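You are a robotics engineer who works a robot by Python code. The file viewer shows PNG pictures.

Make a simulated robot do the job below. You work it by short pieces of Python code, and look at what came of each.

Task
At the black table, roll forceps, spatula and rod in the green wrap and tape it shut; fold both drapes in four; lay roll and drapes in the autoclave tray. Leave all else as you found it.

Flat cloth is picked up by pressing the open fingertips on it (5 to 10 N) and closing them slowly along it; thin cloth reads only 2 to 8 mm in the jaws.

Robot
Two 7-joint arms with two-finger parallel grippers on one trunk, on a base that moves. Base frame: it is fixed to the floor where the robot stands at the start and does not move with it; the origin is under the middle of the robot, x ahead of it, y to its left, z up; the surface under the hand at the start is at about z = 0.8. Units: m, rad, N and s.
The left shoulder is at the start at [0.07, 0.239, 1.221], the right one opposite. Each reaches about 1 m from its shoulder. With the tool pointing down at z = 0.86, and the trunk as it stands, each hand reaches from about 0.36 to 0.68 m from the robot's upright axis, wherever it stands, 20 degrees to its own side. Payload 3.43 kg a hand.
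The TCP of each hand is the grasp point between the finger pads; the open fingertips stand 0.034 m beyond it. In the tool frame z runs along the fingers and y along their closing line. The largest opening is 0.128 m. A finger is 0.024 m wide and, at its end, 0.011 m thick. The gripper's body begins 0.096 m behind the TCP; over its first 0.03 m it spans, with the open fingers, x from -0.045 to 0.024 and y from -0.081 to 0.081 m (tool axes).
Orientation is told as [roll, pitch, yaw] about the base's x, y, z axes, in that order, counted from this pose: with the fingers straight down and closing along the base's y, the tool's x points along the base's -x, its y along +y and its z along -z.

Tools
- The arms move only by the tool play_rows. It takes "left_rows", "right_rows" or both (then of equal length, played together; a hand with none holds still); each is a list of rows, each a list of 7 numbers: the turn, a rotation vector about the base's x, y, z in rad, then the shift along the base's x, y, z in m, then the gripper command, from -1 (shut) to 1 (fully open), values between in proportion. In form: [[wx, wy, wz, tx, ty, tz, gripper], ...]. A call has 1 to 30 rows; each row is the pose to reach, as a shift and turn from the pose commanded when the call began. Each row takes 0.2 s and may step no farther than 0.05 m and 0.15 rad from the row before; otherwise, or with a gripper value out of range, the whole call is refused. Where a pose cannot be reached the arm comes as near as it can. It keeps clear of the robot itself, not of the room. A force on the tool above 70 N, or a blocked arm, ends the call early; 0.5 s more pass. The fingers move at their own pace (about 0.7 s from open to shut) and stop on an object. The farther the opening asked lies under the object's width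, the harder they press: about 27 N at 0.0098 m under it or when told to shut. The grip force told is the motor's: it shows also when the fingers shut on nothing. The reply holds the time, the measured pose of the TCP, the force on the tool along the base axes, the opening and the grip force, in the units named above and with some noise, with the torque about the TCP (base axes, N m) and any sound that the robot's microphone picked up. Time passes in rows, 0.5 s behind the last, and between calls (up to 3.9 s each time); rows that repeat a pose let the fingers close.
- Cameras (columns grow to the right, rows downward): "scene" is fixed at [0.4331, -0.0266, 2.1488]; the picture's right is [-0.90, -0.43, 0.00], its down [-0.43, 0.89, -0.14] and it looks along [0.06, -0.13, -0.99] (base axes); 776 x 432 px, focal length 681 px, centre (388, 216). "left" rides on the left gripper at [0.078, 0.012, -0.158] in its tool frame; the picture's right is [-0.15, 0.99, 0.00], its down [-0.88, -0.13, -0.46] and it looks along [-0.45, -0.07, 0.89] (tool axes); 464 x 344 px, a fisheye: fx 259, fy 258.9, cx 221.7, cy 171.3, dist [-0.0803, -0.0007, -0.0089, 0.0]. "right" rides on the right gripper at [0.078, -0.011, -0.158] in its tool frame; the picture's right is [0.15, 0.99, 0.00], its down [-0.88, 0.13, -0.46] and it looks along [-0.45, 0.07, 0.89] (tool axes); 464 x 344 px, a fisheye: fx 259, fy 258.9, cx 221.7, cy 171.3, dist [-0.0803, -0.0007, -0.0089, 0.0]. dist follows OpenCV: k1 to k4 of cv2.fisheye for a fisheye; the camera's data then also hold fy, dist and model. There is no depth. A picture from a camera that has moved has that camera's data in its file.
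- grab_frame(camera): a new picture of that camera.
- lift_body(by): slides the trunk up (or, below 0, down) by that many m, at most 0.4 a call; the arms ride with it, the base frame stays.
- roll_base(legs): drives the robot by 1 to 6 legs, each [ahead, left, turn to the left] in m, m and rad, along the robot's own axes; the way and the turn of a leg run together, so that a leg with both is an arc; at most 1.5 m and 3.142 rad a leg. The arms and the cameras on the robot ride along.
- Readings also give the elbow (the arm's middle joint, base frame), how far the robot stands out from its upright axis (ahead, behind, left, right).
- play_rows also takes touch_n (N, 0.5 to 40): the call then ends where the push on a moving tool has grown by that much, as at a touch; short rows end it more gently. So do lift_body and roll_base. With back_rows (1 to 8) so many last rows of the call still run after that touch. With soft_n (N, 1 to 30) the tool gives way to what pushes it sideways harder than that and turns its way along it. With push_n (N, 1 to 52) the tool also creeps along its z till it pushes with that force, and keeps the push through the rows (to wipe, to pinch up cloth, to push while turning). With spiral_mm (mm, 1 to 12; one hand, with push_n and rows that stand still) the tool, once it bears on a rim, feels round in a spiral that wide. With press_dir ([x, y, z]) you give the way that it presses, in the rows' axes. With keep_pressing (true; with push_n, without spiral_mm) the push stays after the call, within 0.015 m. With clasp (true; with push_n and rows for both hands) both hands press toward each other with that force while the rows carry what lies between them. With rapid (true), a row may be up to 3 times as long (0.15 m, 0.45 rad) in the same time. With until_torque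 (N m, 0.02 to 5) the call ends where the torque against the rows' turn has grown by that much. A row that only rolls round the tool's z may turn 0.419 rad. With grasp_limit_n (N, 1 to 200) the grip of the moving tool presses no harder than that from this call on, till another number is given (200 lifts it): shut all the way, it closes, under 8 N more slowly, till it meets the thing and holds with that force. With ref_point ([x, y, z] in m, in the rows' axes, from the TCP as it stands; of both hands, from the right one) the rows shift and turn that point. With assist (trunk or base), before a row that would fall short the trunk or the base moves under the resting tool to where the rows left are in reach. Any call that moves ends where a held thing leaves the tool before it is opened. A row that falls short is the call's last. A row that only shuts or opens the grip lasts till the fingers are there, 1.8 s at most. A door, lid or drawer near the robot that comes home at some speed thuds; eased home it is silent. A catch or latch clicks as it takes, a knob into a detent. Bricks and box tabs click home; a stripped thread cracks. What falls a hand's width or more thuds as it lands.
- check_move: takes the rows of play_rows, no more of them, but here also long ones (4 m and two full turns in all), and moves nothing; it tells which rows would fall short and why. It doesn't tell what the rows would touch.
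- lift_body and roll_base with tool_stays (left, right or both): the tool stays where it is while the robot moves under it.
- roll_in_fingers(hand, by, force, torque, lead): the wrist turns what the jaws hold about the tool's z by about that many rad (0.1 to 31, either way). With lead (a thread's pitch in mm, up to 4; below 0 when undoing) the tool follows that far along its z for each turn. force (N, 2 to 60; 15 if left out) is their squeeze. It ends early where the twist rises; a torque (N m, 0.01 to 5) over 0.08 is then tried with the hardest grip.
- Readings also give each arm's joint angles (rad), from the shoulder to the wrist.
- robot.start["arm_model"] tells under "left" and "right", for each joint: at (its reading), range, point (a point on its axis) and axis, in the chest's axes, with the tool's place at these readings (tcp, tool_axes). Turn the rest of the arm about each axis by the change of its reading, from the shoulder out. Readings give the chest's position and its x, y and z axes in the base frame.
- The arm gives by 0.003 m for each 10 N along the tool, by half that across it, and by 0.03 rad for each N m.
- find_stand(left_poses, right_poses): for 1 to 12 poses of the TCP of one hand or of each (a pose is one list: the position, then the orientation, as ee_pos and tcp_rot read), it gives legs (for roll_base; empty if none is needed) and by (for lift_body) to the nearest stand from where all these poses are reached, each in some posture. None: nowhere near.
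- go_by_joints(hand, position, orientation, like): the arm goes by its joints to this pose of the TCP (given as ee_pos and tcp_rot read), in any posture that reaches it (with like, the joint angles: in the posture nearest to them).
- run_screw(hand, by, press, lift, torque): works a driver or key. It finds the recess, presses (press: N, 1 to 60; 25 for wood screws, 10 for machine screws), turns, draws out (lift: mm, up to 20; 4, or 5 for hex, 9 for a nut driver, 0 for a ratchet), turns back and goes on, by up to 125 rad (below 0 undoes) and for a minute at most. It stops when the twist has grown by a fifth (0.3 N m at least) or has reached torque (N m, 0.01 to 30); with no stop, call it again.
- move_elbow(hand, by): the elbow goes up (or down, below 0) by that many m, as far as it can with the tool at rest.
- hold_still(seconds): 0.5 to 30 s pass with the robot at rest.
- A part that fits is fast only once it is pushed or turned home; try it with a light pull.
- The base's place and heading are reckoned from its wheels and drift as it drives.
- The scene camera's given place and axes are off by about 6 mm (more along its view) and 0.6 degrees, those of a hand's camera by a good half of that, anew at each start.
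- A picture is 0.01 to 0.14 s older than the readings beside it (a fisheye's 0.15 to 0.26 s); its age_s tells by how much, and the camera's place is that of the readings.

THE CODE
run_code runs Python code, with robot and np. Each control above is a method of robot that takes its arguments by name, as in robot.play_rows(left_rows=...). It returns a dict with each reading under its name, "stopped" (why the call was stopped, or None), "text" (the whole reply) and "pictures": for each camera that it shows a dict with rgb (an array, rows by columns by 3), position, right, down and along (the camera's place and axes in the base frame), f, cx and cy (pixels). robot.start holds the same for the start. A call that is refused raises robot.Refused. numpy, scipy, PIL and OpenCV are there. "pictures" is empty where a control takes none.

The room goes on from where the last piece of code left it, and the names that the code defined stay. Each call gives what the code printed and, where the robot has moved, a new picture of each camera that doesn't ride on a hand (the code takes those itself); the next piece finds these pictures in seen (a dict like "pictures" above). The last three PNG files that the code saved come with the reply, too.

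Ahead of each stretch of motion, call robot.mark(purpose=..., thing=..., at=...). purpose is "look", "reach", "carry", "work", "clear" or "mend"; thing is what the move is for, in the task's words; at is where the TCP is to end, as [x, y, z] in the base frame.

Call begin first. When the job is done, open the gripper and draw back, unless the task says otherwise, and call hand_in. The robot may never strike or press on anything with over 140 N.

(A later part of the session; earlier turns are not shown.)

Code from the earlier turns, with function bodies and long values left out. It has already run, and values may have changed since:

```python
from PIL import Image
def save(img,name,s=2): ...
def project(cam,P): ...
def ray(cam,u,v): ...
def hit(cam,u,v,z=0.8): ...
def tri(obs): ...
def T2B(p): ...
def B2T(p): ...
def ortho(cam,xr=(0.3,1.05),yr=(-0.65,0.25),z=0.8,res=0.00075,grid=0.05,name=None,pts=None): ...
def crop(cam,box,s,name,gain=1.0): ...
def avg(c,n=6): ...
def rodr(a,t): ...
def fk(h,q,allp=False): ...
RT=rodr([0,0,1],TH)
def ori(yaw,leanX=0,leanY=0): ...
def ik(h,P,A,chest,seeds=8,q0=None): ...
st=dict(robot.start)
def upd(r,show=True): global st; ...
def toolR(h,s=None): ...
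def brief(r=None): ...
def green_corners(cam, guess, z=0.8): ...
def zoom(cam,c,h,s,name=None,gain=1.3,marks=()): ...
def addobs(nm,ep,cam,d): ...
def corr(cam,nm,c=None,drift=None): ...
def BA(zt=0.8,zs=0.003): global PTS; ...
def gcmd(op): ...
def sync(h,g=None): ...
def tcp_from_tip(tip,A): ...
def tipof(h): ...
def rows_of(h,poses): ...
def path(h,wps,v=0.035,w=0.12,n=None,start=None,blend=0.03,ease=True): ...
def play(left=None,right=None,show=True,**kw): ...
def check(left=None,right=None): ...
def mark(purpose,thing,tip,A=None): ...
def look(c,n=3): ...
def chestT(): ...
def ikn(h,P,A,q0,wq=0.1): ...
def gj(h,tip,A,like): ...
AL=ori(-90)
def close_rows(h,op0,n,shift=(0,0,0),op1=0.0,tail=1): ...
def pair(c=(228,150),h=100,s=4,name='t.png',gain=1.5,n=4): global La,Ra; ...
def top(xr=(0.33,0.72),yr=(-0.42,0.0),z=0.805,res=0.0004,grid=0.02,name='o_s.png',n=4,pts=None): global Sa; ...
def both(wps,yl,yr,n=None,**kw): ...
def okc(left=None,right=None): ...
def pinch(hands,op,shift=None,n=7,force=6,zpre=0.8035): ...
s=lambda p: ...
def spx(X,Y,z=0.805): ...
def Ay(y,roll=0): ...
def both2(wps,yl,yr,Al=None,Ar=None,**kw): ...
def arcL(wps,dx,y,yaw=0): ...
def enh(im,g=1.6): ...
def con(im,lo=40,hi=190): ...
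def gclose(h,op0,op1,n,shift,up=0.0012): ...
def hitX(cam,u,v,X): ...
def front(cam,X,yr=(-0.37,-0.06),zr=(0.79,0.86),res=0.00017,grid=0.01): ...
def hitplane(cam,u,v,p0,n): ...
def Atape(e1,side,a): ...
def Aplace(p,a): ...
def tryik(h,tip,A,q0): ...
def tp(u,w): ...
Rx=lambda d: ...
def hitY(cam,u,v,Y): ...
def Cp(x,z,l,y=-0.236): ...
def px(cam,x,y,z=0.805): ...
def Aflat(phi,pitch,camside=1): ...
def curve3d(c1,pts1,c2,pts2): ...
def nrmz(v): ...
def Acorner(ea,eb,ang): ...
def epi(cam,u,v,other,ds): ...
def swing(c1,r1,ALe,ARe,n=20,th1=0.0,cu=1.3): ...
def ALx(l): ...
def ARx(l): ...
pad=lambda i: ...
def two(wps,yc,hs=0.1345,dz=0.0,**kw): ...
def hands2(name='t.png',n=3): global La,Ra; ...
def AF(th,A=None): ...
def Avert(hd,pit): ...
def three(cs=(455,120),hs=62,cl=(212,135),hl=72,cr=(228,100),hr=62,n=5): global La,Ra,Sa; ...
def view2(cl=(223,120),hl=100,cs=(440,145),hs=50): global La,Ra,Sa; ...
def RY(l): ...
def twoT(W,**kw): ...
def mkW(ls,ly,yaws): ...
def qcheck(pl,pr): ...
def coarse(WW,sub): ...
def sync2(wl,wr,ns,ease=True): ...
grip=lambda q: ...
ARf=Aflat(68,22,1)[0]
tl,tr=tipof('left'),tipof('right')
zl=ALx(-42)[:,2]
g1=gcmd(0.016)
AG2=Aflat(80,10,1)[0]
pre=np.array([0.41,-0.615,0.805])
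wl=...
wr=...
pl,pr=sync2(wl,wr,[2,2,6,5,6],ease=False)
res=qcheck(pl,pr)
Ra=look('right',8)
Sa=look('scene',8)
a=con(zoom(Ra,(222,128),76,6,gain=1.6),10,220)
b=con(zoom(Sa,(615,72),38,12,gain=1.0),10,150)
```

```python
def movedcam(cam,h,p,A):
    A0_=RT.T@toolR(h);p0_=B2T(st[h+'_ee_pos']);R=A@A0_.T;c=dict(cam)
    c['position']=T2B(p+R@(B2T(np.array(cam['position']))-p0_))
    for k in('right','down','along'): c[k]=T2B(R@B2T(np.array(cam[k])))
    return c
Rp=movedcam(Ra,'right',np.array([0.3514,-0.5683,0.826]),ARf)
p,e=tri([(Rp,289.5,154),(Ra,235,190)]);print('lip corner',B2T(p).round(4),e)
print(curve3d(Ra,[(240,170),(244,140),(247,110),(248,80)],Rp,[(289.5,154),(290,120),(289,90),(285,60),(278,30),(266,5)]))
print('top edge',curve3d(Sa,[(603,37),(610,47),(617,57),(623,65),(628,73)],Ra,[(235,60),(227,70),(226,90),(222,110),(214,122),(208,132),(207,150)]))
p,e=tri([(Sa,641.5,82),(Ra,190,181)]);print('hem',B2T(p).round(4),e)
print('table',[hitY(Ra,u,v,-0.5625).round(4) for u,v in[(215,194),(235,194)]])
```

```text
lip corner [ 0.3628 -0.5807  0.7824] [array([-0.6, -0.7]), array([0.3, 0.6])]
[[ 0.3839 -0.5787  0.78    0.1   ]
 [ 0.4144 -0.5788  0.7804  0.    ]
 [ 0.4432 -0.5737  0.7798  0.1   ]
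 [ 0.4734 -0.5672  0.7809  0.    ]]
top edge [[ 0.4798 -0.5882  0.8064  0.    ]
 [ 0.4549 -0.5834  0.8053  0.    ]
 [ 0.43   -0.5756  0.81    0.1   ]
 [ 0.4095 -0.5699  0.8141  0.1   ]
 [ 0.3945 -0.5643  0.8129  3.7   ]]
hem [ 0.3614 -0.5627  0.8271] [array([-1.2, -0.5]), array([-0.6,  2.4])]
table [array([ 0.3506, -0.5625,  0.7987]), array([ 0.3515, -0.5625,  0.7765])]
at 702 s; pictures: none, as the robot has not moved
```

```python
wr=[([0.418,-0.5635,0.7995],AG2,gcmd(0.058)),([0.417,-0.5715,0.817],AG2,gcmd(0.042)),([0.417,-0.571,0.829],AG2,gcmd(0.028)),([0.421,-0.549,0.829],AG2,gcmd(0.028))]
_,pr=sync2(wr,wr,[7,5,3,5],ease=False)
mark('reach','teal drape',wr[-1][0],AG2)
if okc(right=pr):
    play(right=pr+[pr[-1]])
    Ra=look('right',6);Sa=look('scene',6)
    a=con(zoom(Ra,(232,140),90,5,gain=1.6),10,220);b=con(zoom(Sa,(615,68),45,10,gain=1.0),10,150)
    Image.fromarray(np.hstack([a,b])).save('t.png')
```

```text
check: every row is in reach
L T [ 0.4139 -0.1645  0.9631] z [ 0.17 -0.18 -0.97] x [ 0.03  0.98 -0.17] F [-0.2 -0.6  0.5] op 0.016 g 0.0 q [ 1.83  0.42 -2.    2.27  1.3  -1.05  0.31] elb [0.41 0.19 1.32]
R T [ 0.4149 -0.5809  0.8344] z [ 0.17  0.97 -0.17] x [ 0.98 -0.18  0.  ] F [ 0.5 -0.6 -0.6] op 0.0285 g 0.1 q [ 0.92  1.25 -1.76  1.44  0.09  1.14 -0.85] elb [ 0.15 -0.84  1.13]
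t 706.2 chest [-0.05  -0.204  1.235]
at 706 s; pictures: scene, t.png
```

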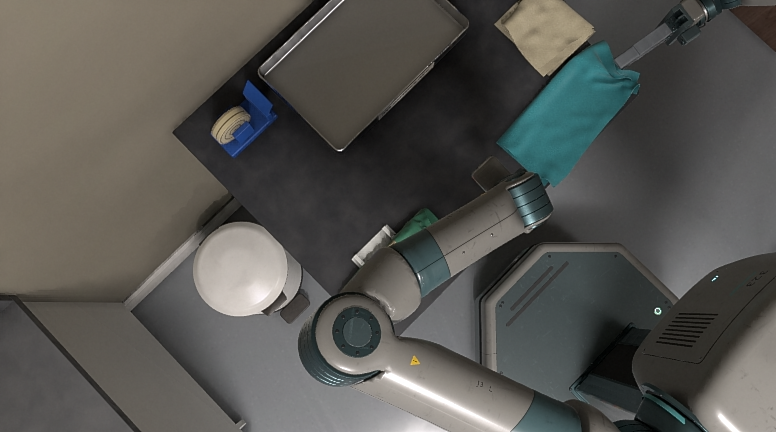

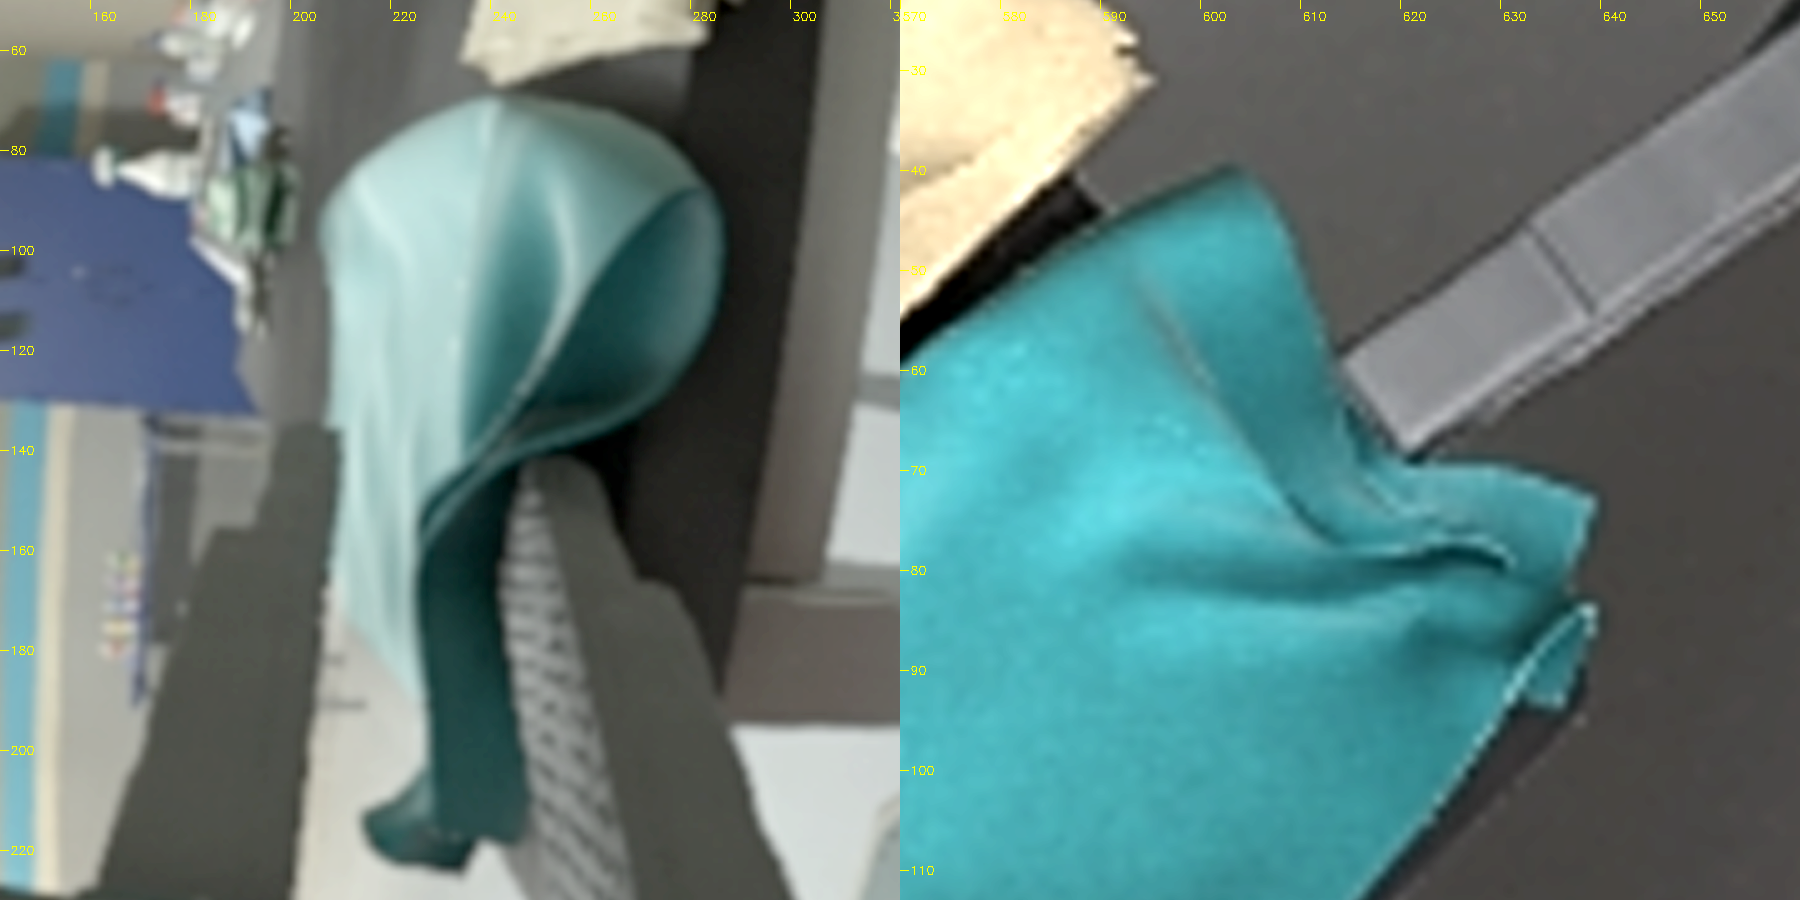

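```python
print('lower',curve3d(Sa,[(614,64),(617,68),(621,69),(627,69.5),(633,70.5),(639.5,73)],Ra,[(285,105),(275,127),(260,138),(240,143),(228,153),(226,165),(227,190),(228,216)]))
print('top',curve3d(Sa,[(605,40),(610,50),(613,60),(615,67),(620,74)],Ra,[(282,88),(272,93),(262,103),(247,127),(235,142),(226,153),(225,165),(226,180)]))
print(tipof('right'))
Image.fromarray(con(zoom(Ra,(240,150),40,12,gain=1.7),10,220)).save('t.png')
```

```text
lower [[ 0.4239 -0.5528  0.8246  0.1   ]
 [ 0.4138 -0.5494  0.8278  0.    ]
 [ 0.4067 -0.5533  0.8284  0.    ]
 [ 0.3975 -0.5612  0.8285  0.1   ]
 [ 0.3875 -0.5685  0.8283  0.1   ]
 [ 0.375  -0.5744  0.8275  0.5   ]]
top [[ 0.4723 -0.5844  0.8103  0.    ]
 [ 0.45   -0.5714  0.8193  0.1   ]
 [ 0.431  -0.5574  0.8248  0.    ]
 [ 0.418  -0.5475  0.8288  0.    ]
 [ 0.4008 -0.5452  0.8265  0.1   ]]
[ 0.42080406 -0.54795523  0.82855413]
at 706 s; pictures: t.png
```

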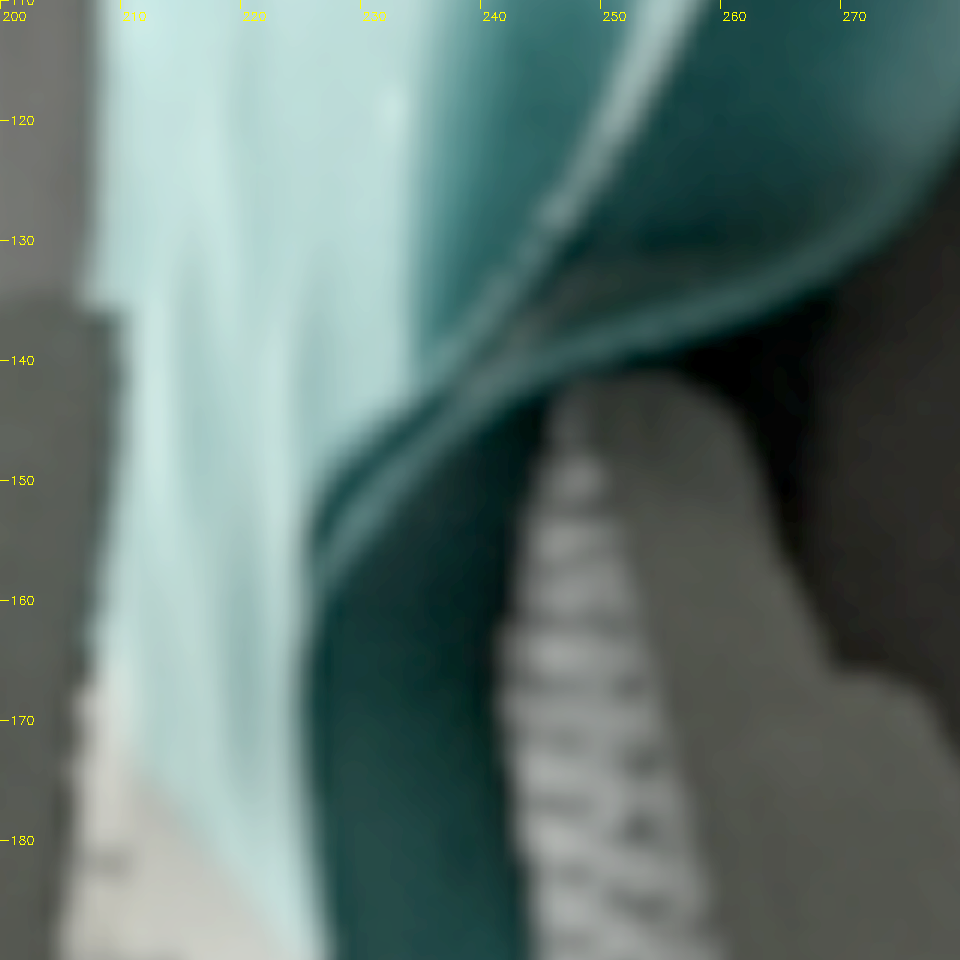

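```python
t=tipof('right');_,_,n10=Aflat(80,10,1);piv0=t-n10*0.0285/2;print(piv0)
wr=[]
for k,pit in enumerate((25,40,55)):
    A,h,n=Aflat(80,pit,1);piv=piv0+np.array([0,0,-0.0018*(k+1)]);op=0.028-0.001*(k+1)
    wr.append((piv+n*op/2,A,gcmd(op)))
_,pr=sync2(wr,wr,[3,3,4]);AG3,_,n3=Aflat(80,55,1)
if okc(right=pr):
    play(right=pr+[pr[-1]])
    Ra=look('right',6);Sa=look('scene',6)
    a=con(zoom(Ra,(232,140),75,6,gain=1.6),10,220);b=con(zoom(Sa,(615,68),45,10,gain=1.0),10,150)
    Image.fromarray(np.hstack([a,b])).save('t.png')
```

```text
[ 0.42037437 -0.55039212  0.81452062]
check: every row is in reach
L T [ 0.4138 -0.1645  0.9631] z [ 0.17 -0.18 -0.97] x [ 0.03  0.98 -0.17] F [-0.5 -0.5  0.3] op 0.016 g 0.0 q [ 1.83  0.42 -2.    2.27  1.31 -1.05  0.31] elb [0.41 0.19 1.32]
R T [ 0.4184 -0.5593  0.8438] z [ 0.1   0.56 -0.82] x [ 0.98 -0.17  0.  ] F [ 0.1  0.5 -0.4] op 0.0255 g 0.1 q [ 1.57  1.33 -2.15  1.95 -1.16  0.65  0.42] elb [ 0.15 -0.85  1.22]
t 708.8 chest [-0.05  -0.204  1.233]
at 709 s; pictures: scene, t.png
```

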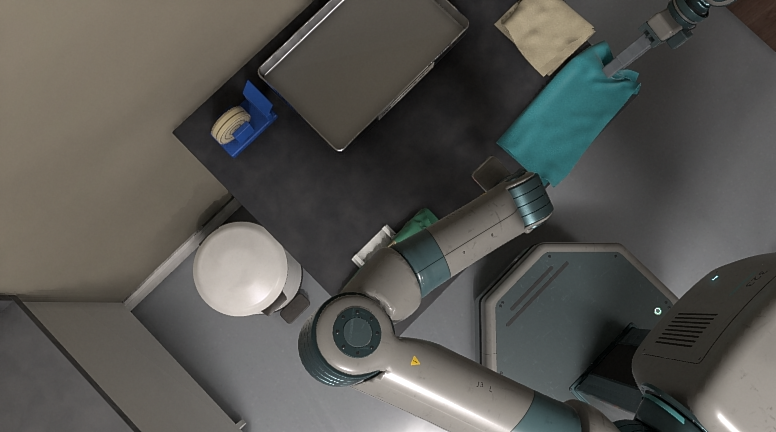

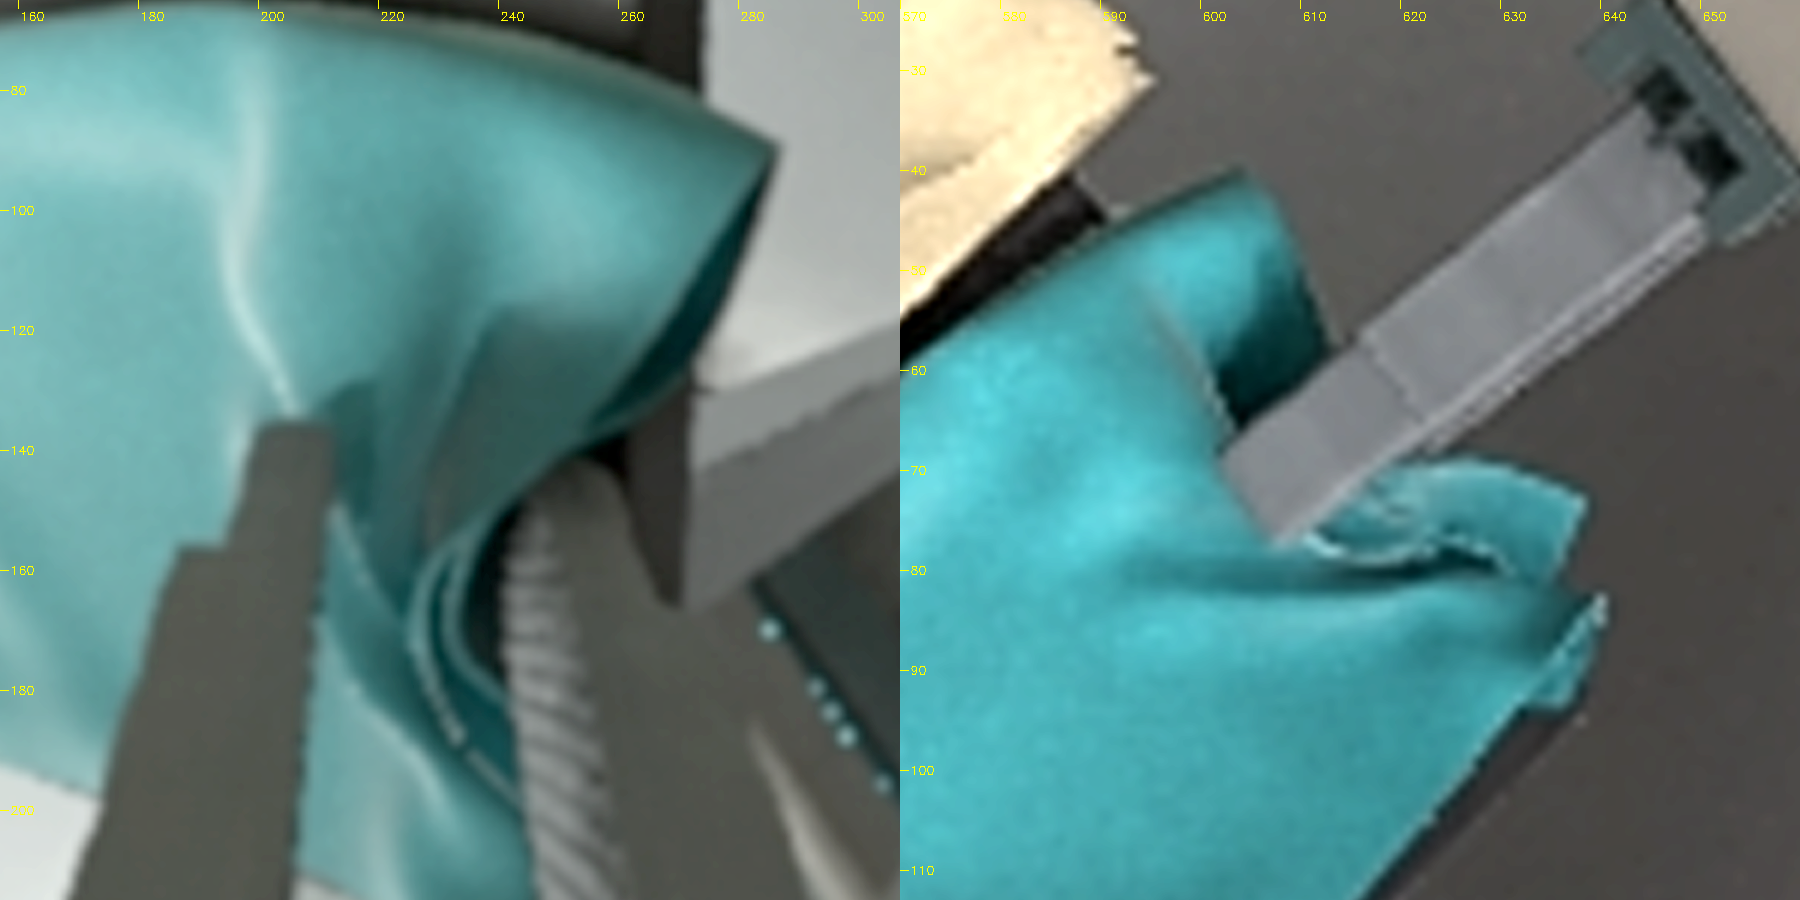

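```python
t=tipof('right');up=t+n3*0.0255/2;print(up)
U=[(up+[-0.001,-0.005,0.001],0.020),(up+[-0.002,-0.011,-0.001],0.014),(up+[-0.003,-0.016,-0.007],0.008),(up+[-0.003,-0.018,-0.011],0.002)]
pr=[(tcp_from_tip(u_-n3*op/2,AG3),AG3,gcmd(op)) for u_,op in U];pr=[p for q in pr for p in (q,q)][1:]
pr+=[(pr[-1][0],AG3,-1)]*2
play(right=pr)
Ra=look('right',6);Sa=look('scene',6)
a=con(zoom(Ra,(232,140),75,6,gain=1.6),10,220);b=con(zoom(Sa,(615,68),45,10,gain=1.0),10,150)
Image.fromarray(np.hstack([a,b])).save('t.png')
```

```text
[ 0.4237705  -0.52984821  0.82326491]
L T [ 0.4139 -0.1645  0.9631] z [ 0.17 -0.18 -0.97] x [ 0.03  0.98 -0.17] F [-0.3 -0.7  0.3] op 0.016 g 0.0 q [ 1.83  0.42 -2.    2.27  1.31 -1.05  0.31] elb [0.41 0.19 1.32]
R T [ 0.4166 -0.5673  0.8389] z [ 0.1   0.57 -0.82] x [ 0.98 -0.17  0.  ] F [0.4 0.5 0.2] op 0.003 g 4.7 q [ 1.56  1.34 -2.14  1.93 -1.14  0.66  0.38] elb [ 0.15 -0.85  1.21]
t 715.7 chest [-0.05  -0.204  1.233]
at 716 s; pictures: scene, t.png
```

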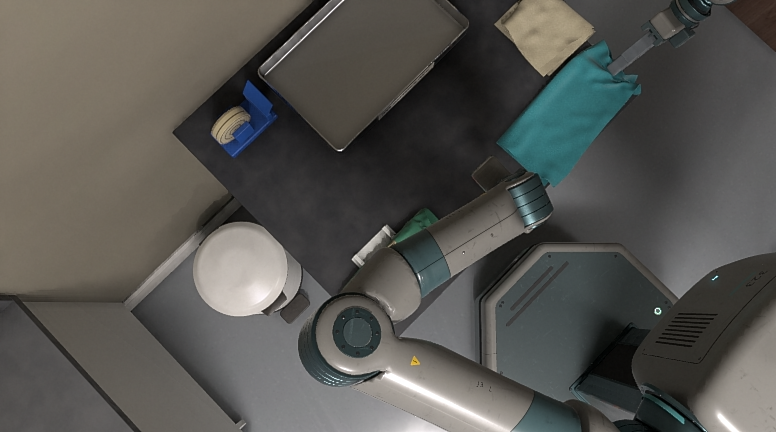

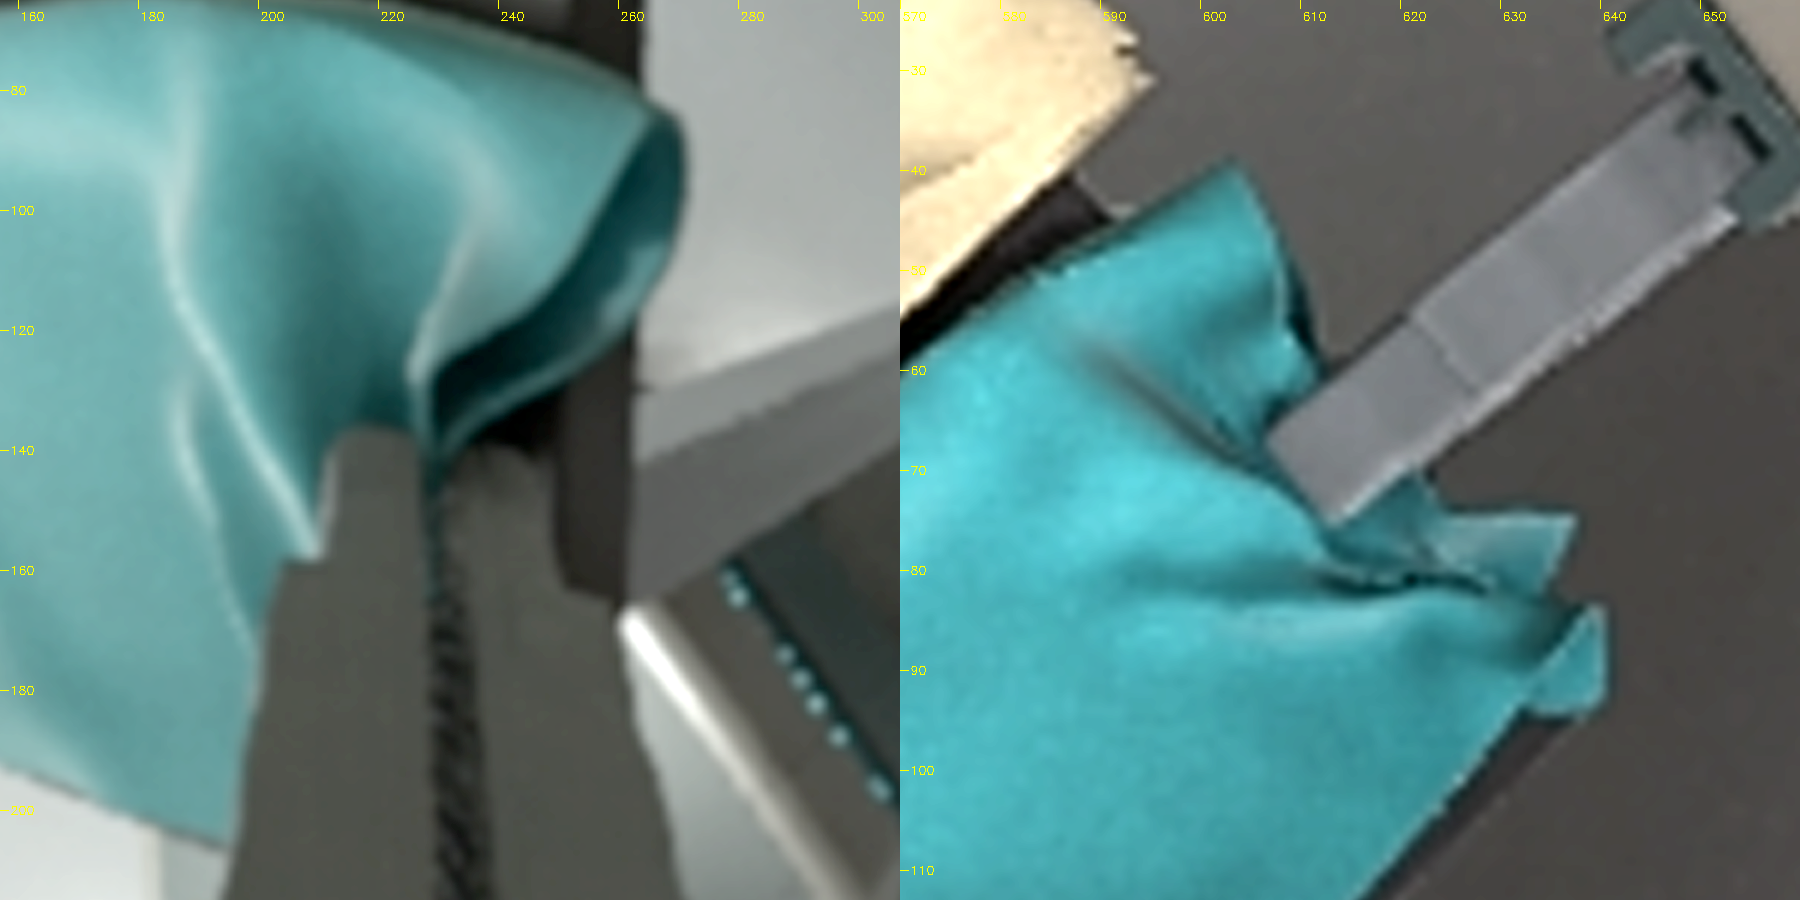

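```python
def AF2(th): return AF(th,AG3)
Wd=[([0.418,-0.605,0.862],AF2(-5),-1),([0.417,-0.665,0.922],AF2(3),-1)]
Wf=[([0.417,-0.60,0.935],AF2(33),-1),([0.417,-0.53,0.905],AF2(60),-1),([0.417,-0.46,0.855],AF2(78),-1),([0.417,-0.452,0.826],AF2(80),-1)]
q=st['right_joint angles']
for p,A,g in Wd+Wf:
    a=tryik('right',p,A,q);q=a[0];print(a)
pr=path('right',Wd,n=15,blend=0.02)
pl=path('left',[([0.46,0.04,0.93],AL,gcmd(0.03))],n=15)
pf=path('right',Wf,n=14,start=dict(p=pr[-1][0],A=pr[-1][1],g=-1))
if okc(pl,pr+pf):
    mark('work','teal drape',Wd[-1][0],Wd[-1][1])
    play(pl,pr)
    top((0.28,0.58),(-0.72,-0.28),z=0.805,res=0.00035);hands2()
```

```text
(array([ 1.22,  1.46, -1.65,  1.81, -0.96,  0.92,  0.17]), np.float64(0.0), array([ 0.09, -0.86,  1.2 ]))
(array([ 1.2 ,  1.54, -1.42,  1.81, -1.09,  1.15,  0.29]), np.float64(0.0), array([ 0.07, -0.87,  1.22]))
(array([ 1.43,  1.33, -1.5 ,  2.21, -1.7 ,  1.45,  1.04]), np.float64(0.0), array([ 0.15, -0.85,  1.22]))
(array([ 1.71,  0.81, -2.04,  2.29, -1.87,  1.67,  1.64]), np.float64(0.0), array([ 0.34, -0.73,  1.26]))
(array([ 1.67,  0.3 , -2.27,  2.09, -1.76,  1.71,  1.93]), np.float64(0.0), array([ 0.43, -0.54,  1.25]))
(array([ 1.6 ,  0.25, -2.29,  2.02, -1.78,  1.71,  1.95]), np.float64(0.0), array([ 0.44, -0.52,  1.23]))
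check: every row is in reach
L T [0.4601 0.0396 0.9639] z [-0. -0. -1.] x [ 0.  1. -0.] F [-0.2 -1.   0.2] op 0.0312 g 0.0 q [ 1.93  0.78 -2.15  2.1   1.64 -1.16 -0.35] elb [0.32 0.32 1.33]
R T [ 0.4128 -0.6822  0.9502] z [ 0.1   0.52 -0.85] x [ 0.98 -0.17  0.01] F [ 0.4  0.9 -1. ] op 0.003 g 4.6 q [ 1.7   1.55 -1.93  1.83 -1.08  1.13  0.28] elb [ 0.06 -0.87  1.23]
t 719.8 chest [-0.05  -0.204  1.234]
at 720 s; pictures: scene, o_s.png, t.png
```

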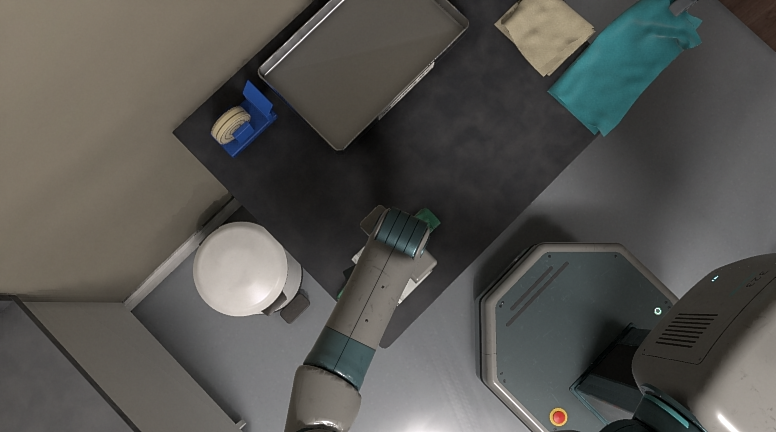

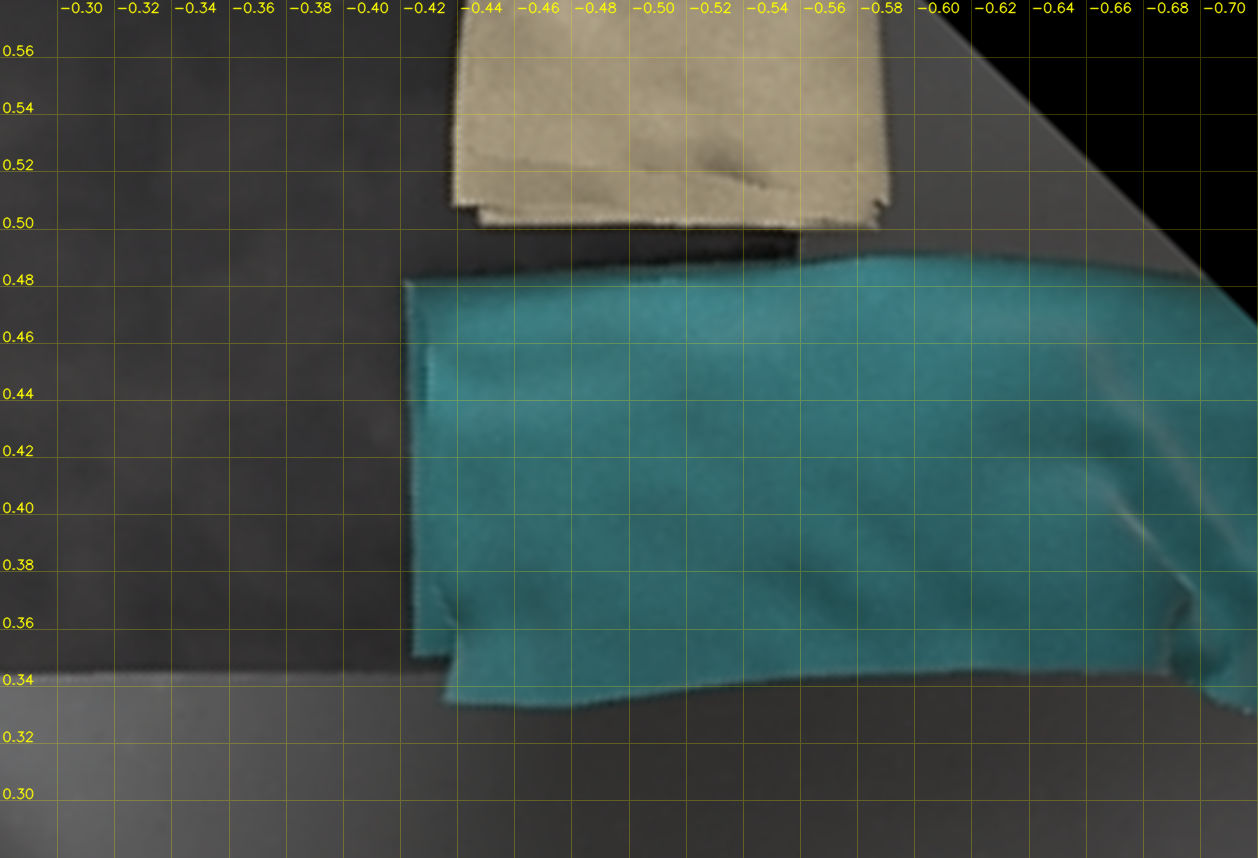

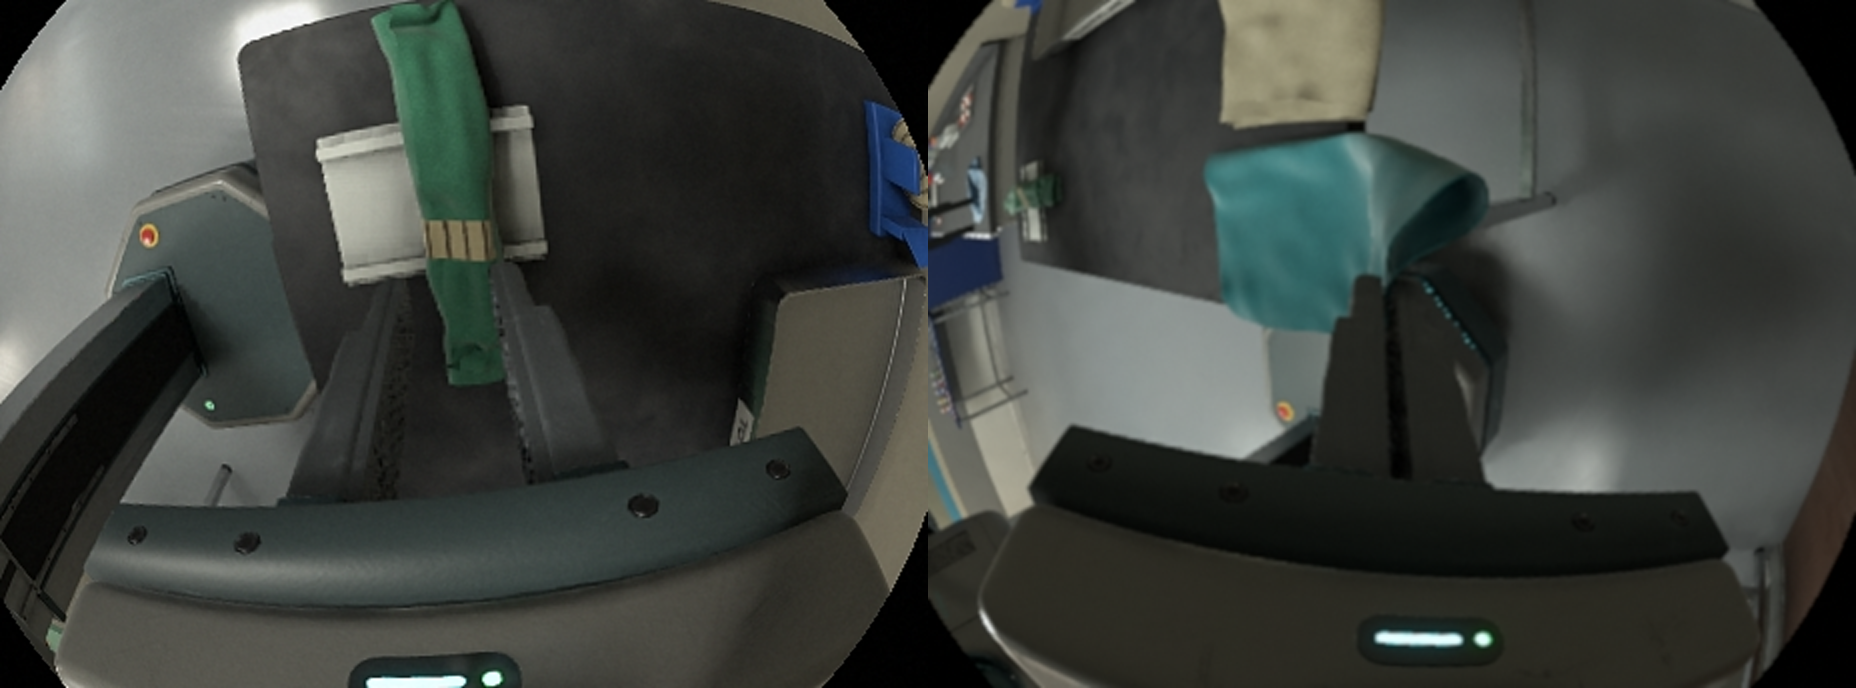

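```python
pr0=path('right',[([0.417,-0.681,0.922],AF2(8),-1)],n=3,ease=False)
pr=pr0+path('right',[([0.417,-0.605,0.935],AF2(35),-1),([0.417,-0.535,0.908],AF2(60),-1),([0.417,-0.485,0.872],AF2(74),-1)],n=18,start=dict(p=pr0[-1][0],A=pr0[-1][1],g=-1),blend=0.02)
mark('work','teal drape',[0.417,-0.455,0.826],AF2(80))
if okc(right=pr):
    play(right=pr)
    top((0.28,0.58),(-0.72,-0.28),z=0.805,res=0.00035);hands2()
```

```text
check: every row is in reach
L T [0.4606 0.0404 0.9637] z [-0. -0. -1.] x [ 0.  1. -0.] F [-0.2 -0.5 -0.2] op 0.0312 g 0.1 q [ 1.93  0.78 -2.15  2.1   1.64 -1.17 -0.34] elb [0.32 0.32 1.33]
R T [ 0.4139 -0.4633  0.8974] z [ 0.1  -0.63 -0.77] x [ 0.99 -0.04  0.16] F [-0.   0.1 -0.1] op 0.003 g 4.3 q [ 1.64  0.48 -2.15  2.18 -1.83  1.79  1.87] elb [ 0.41 -0.61  1.24]
t 725.3 chest [-0.049 -0.202  1.233]
at 725 s; pictures: scene, o_s.png, t.png
```

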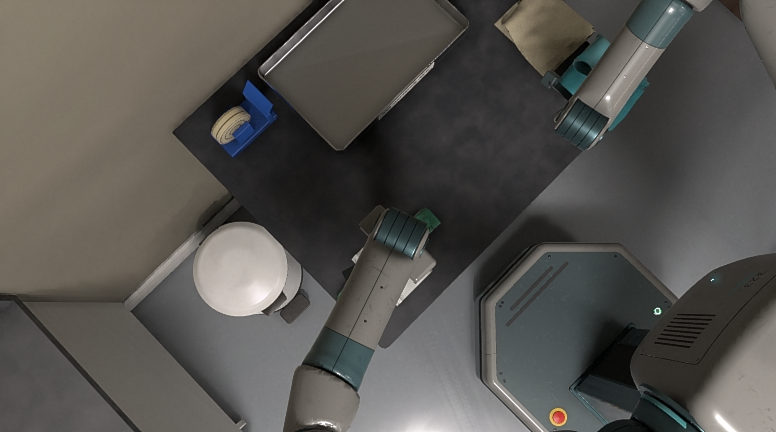

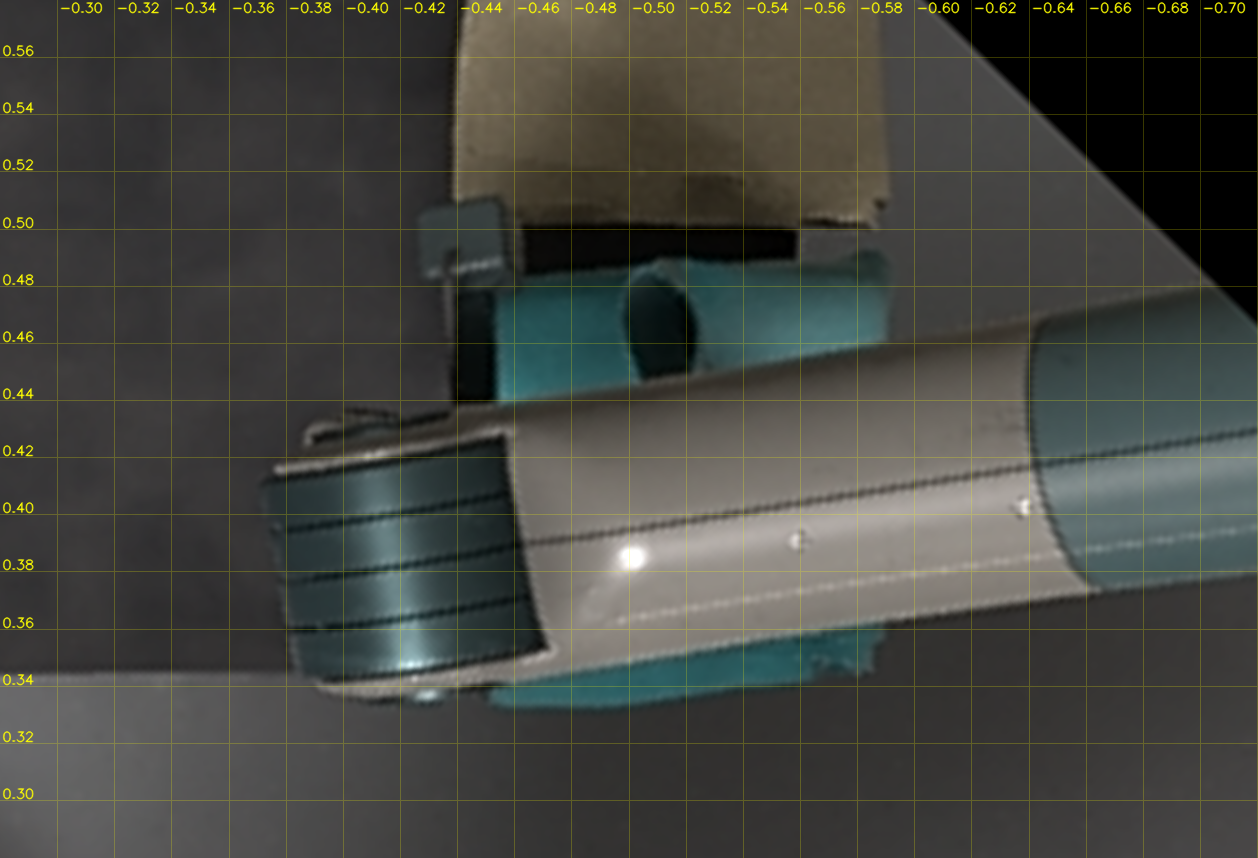

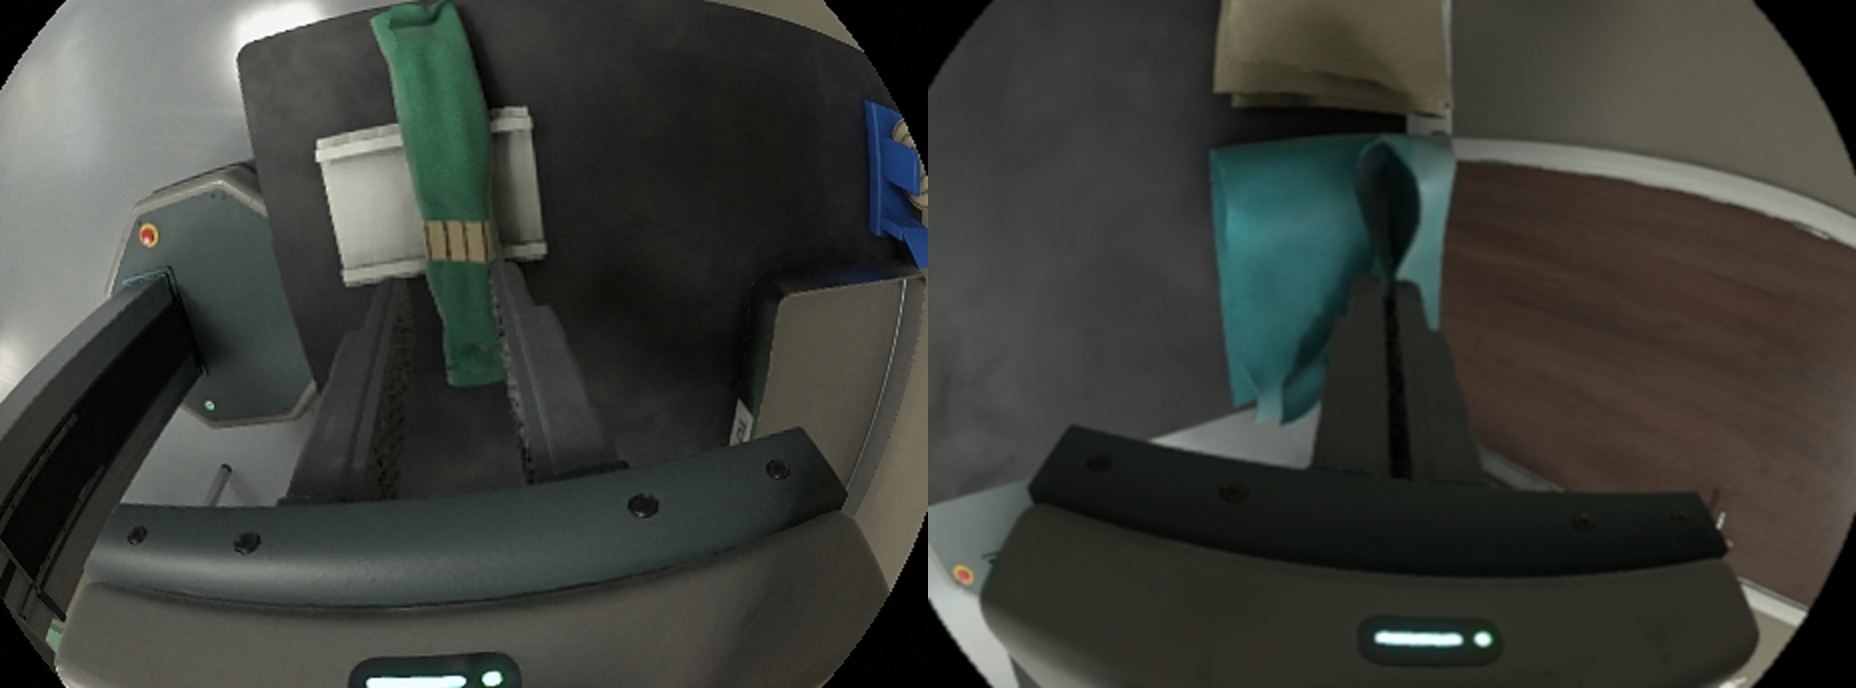

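```python
Ra=look('right',8);La=look('left',8)
a=con(zoom(Ra,(205,145),83,6,gain=1.5),10,200)
print(project(La,T2B(np.array([0.38,-0.48,0.85]))))
Image.fromarray(a).save('t.png')
```

```text
[222.42175481 339.4077962 ]
at 725 s; pictures: t.png
```

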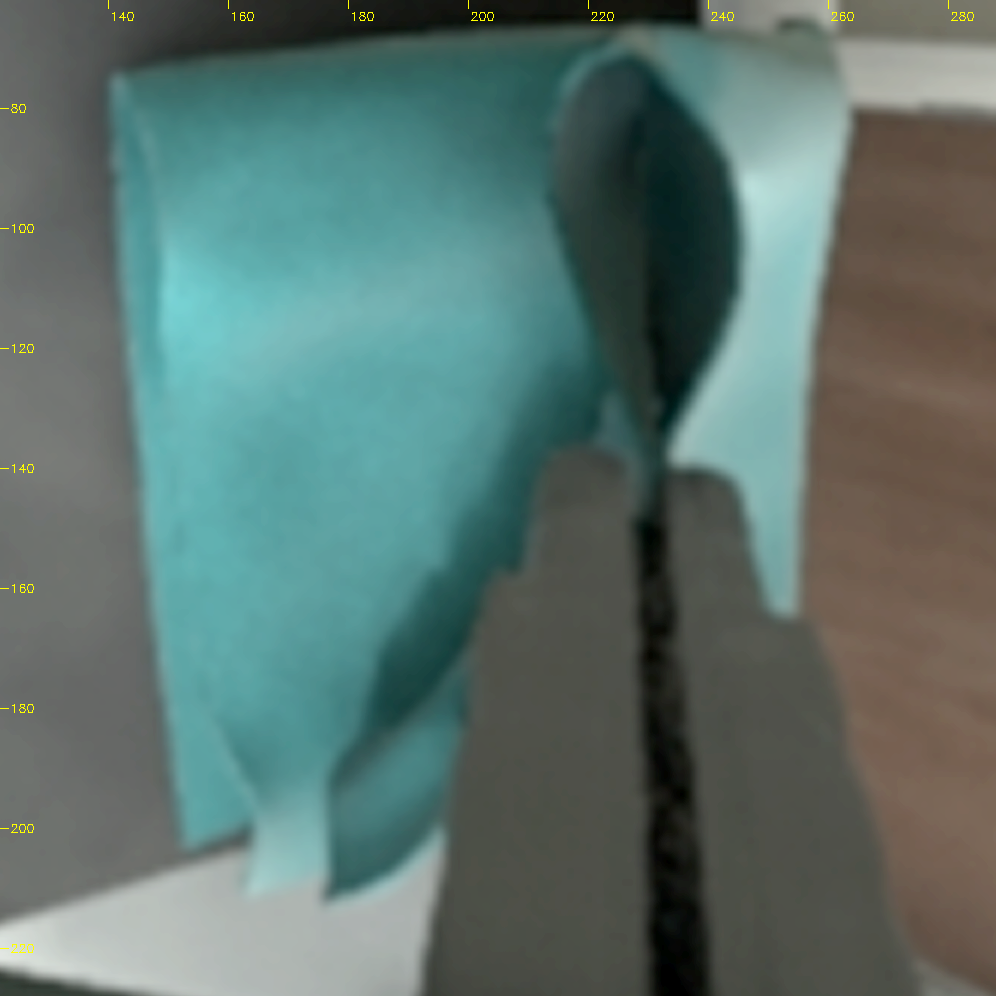

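```python
pr=path('right',[([0.419,-0.457,0.858],AF2(80),-1),([0.421,-0.455,0.828],AF2(83),-1)],n=9,blend=0.008)
if okc(right=pr):
    play(right=pr)
    top((0.30,0.54),(-0.62,-0.38),z=0.808,res=0.0003);Ra=look('right',5)
    Image.fromarray(con(zoom(Ra,(228,140),110,4,gain=1.5),10,200)).save('t.png')
```

```text
check: every row is in reach
L T [0.4607 0.0407 0.9635] z [-0. -0. -1.] x [ 0.  1. -0.] F [-0.  -0.2 -0.2] op 0.0312 g 0.1 q [ 1.93  0.78 -2.15  2.1   1.64 -1.17 -0.34] elb [0.32 0.32 1.33]
R T [ 0.4177 -0.429   0.8501] z [ 0.1  -0.75 -0.66] x [ 0.99 -0.02  0.17] F [-0.3 -0.   0.1] op 0.003 g 4.6 q [ 1.52  0.29 -2.2   2.   -1.82  1.87  1.92] elb [ 0.44 -0.53  1.19]
t 727.4 chest [-0.049 -0.201  1.233]
at 727 s; pictures: scene, o_s.png, t.png
```

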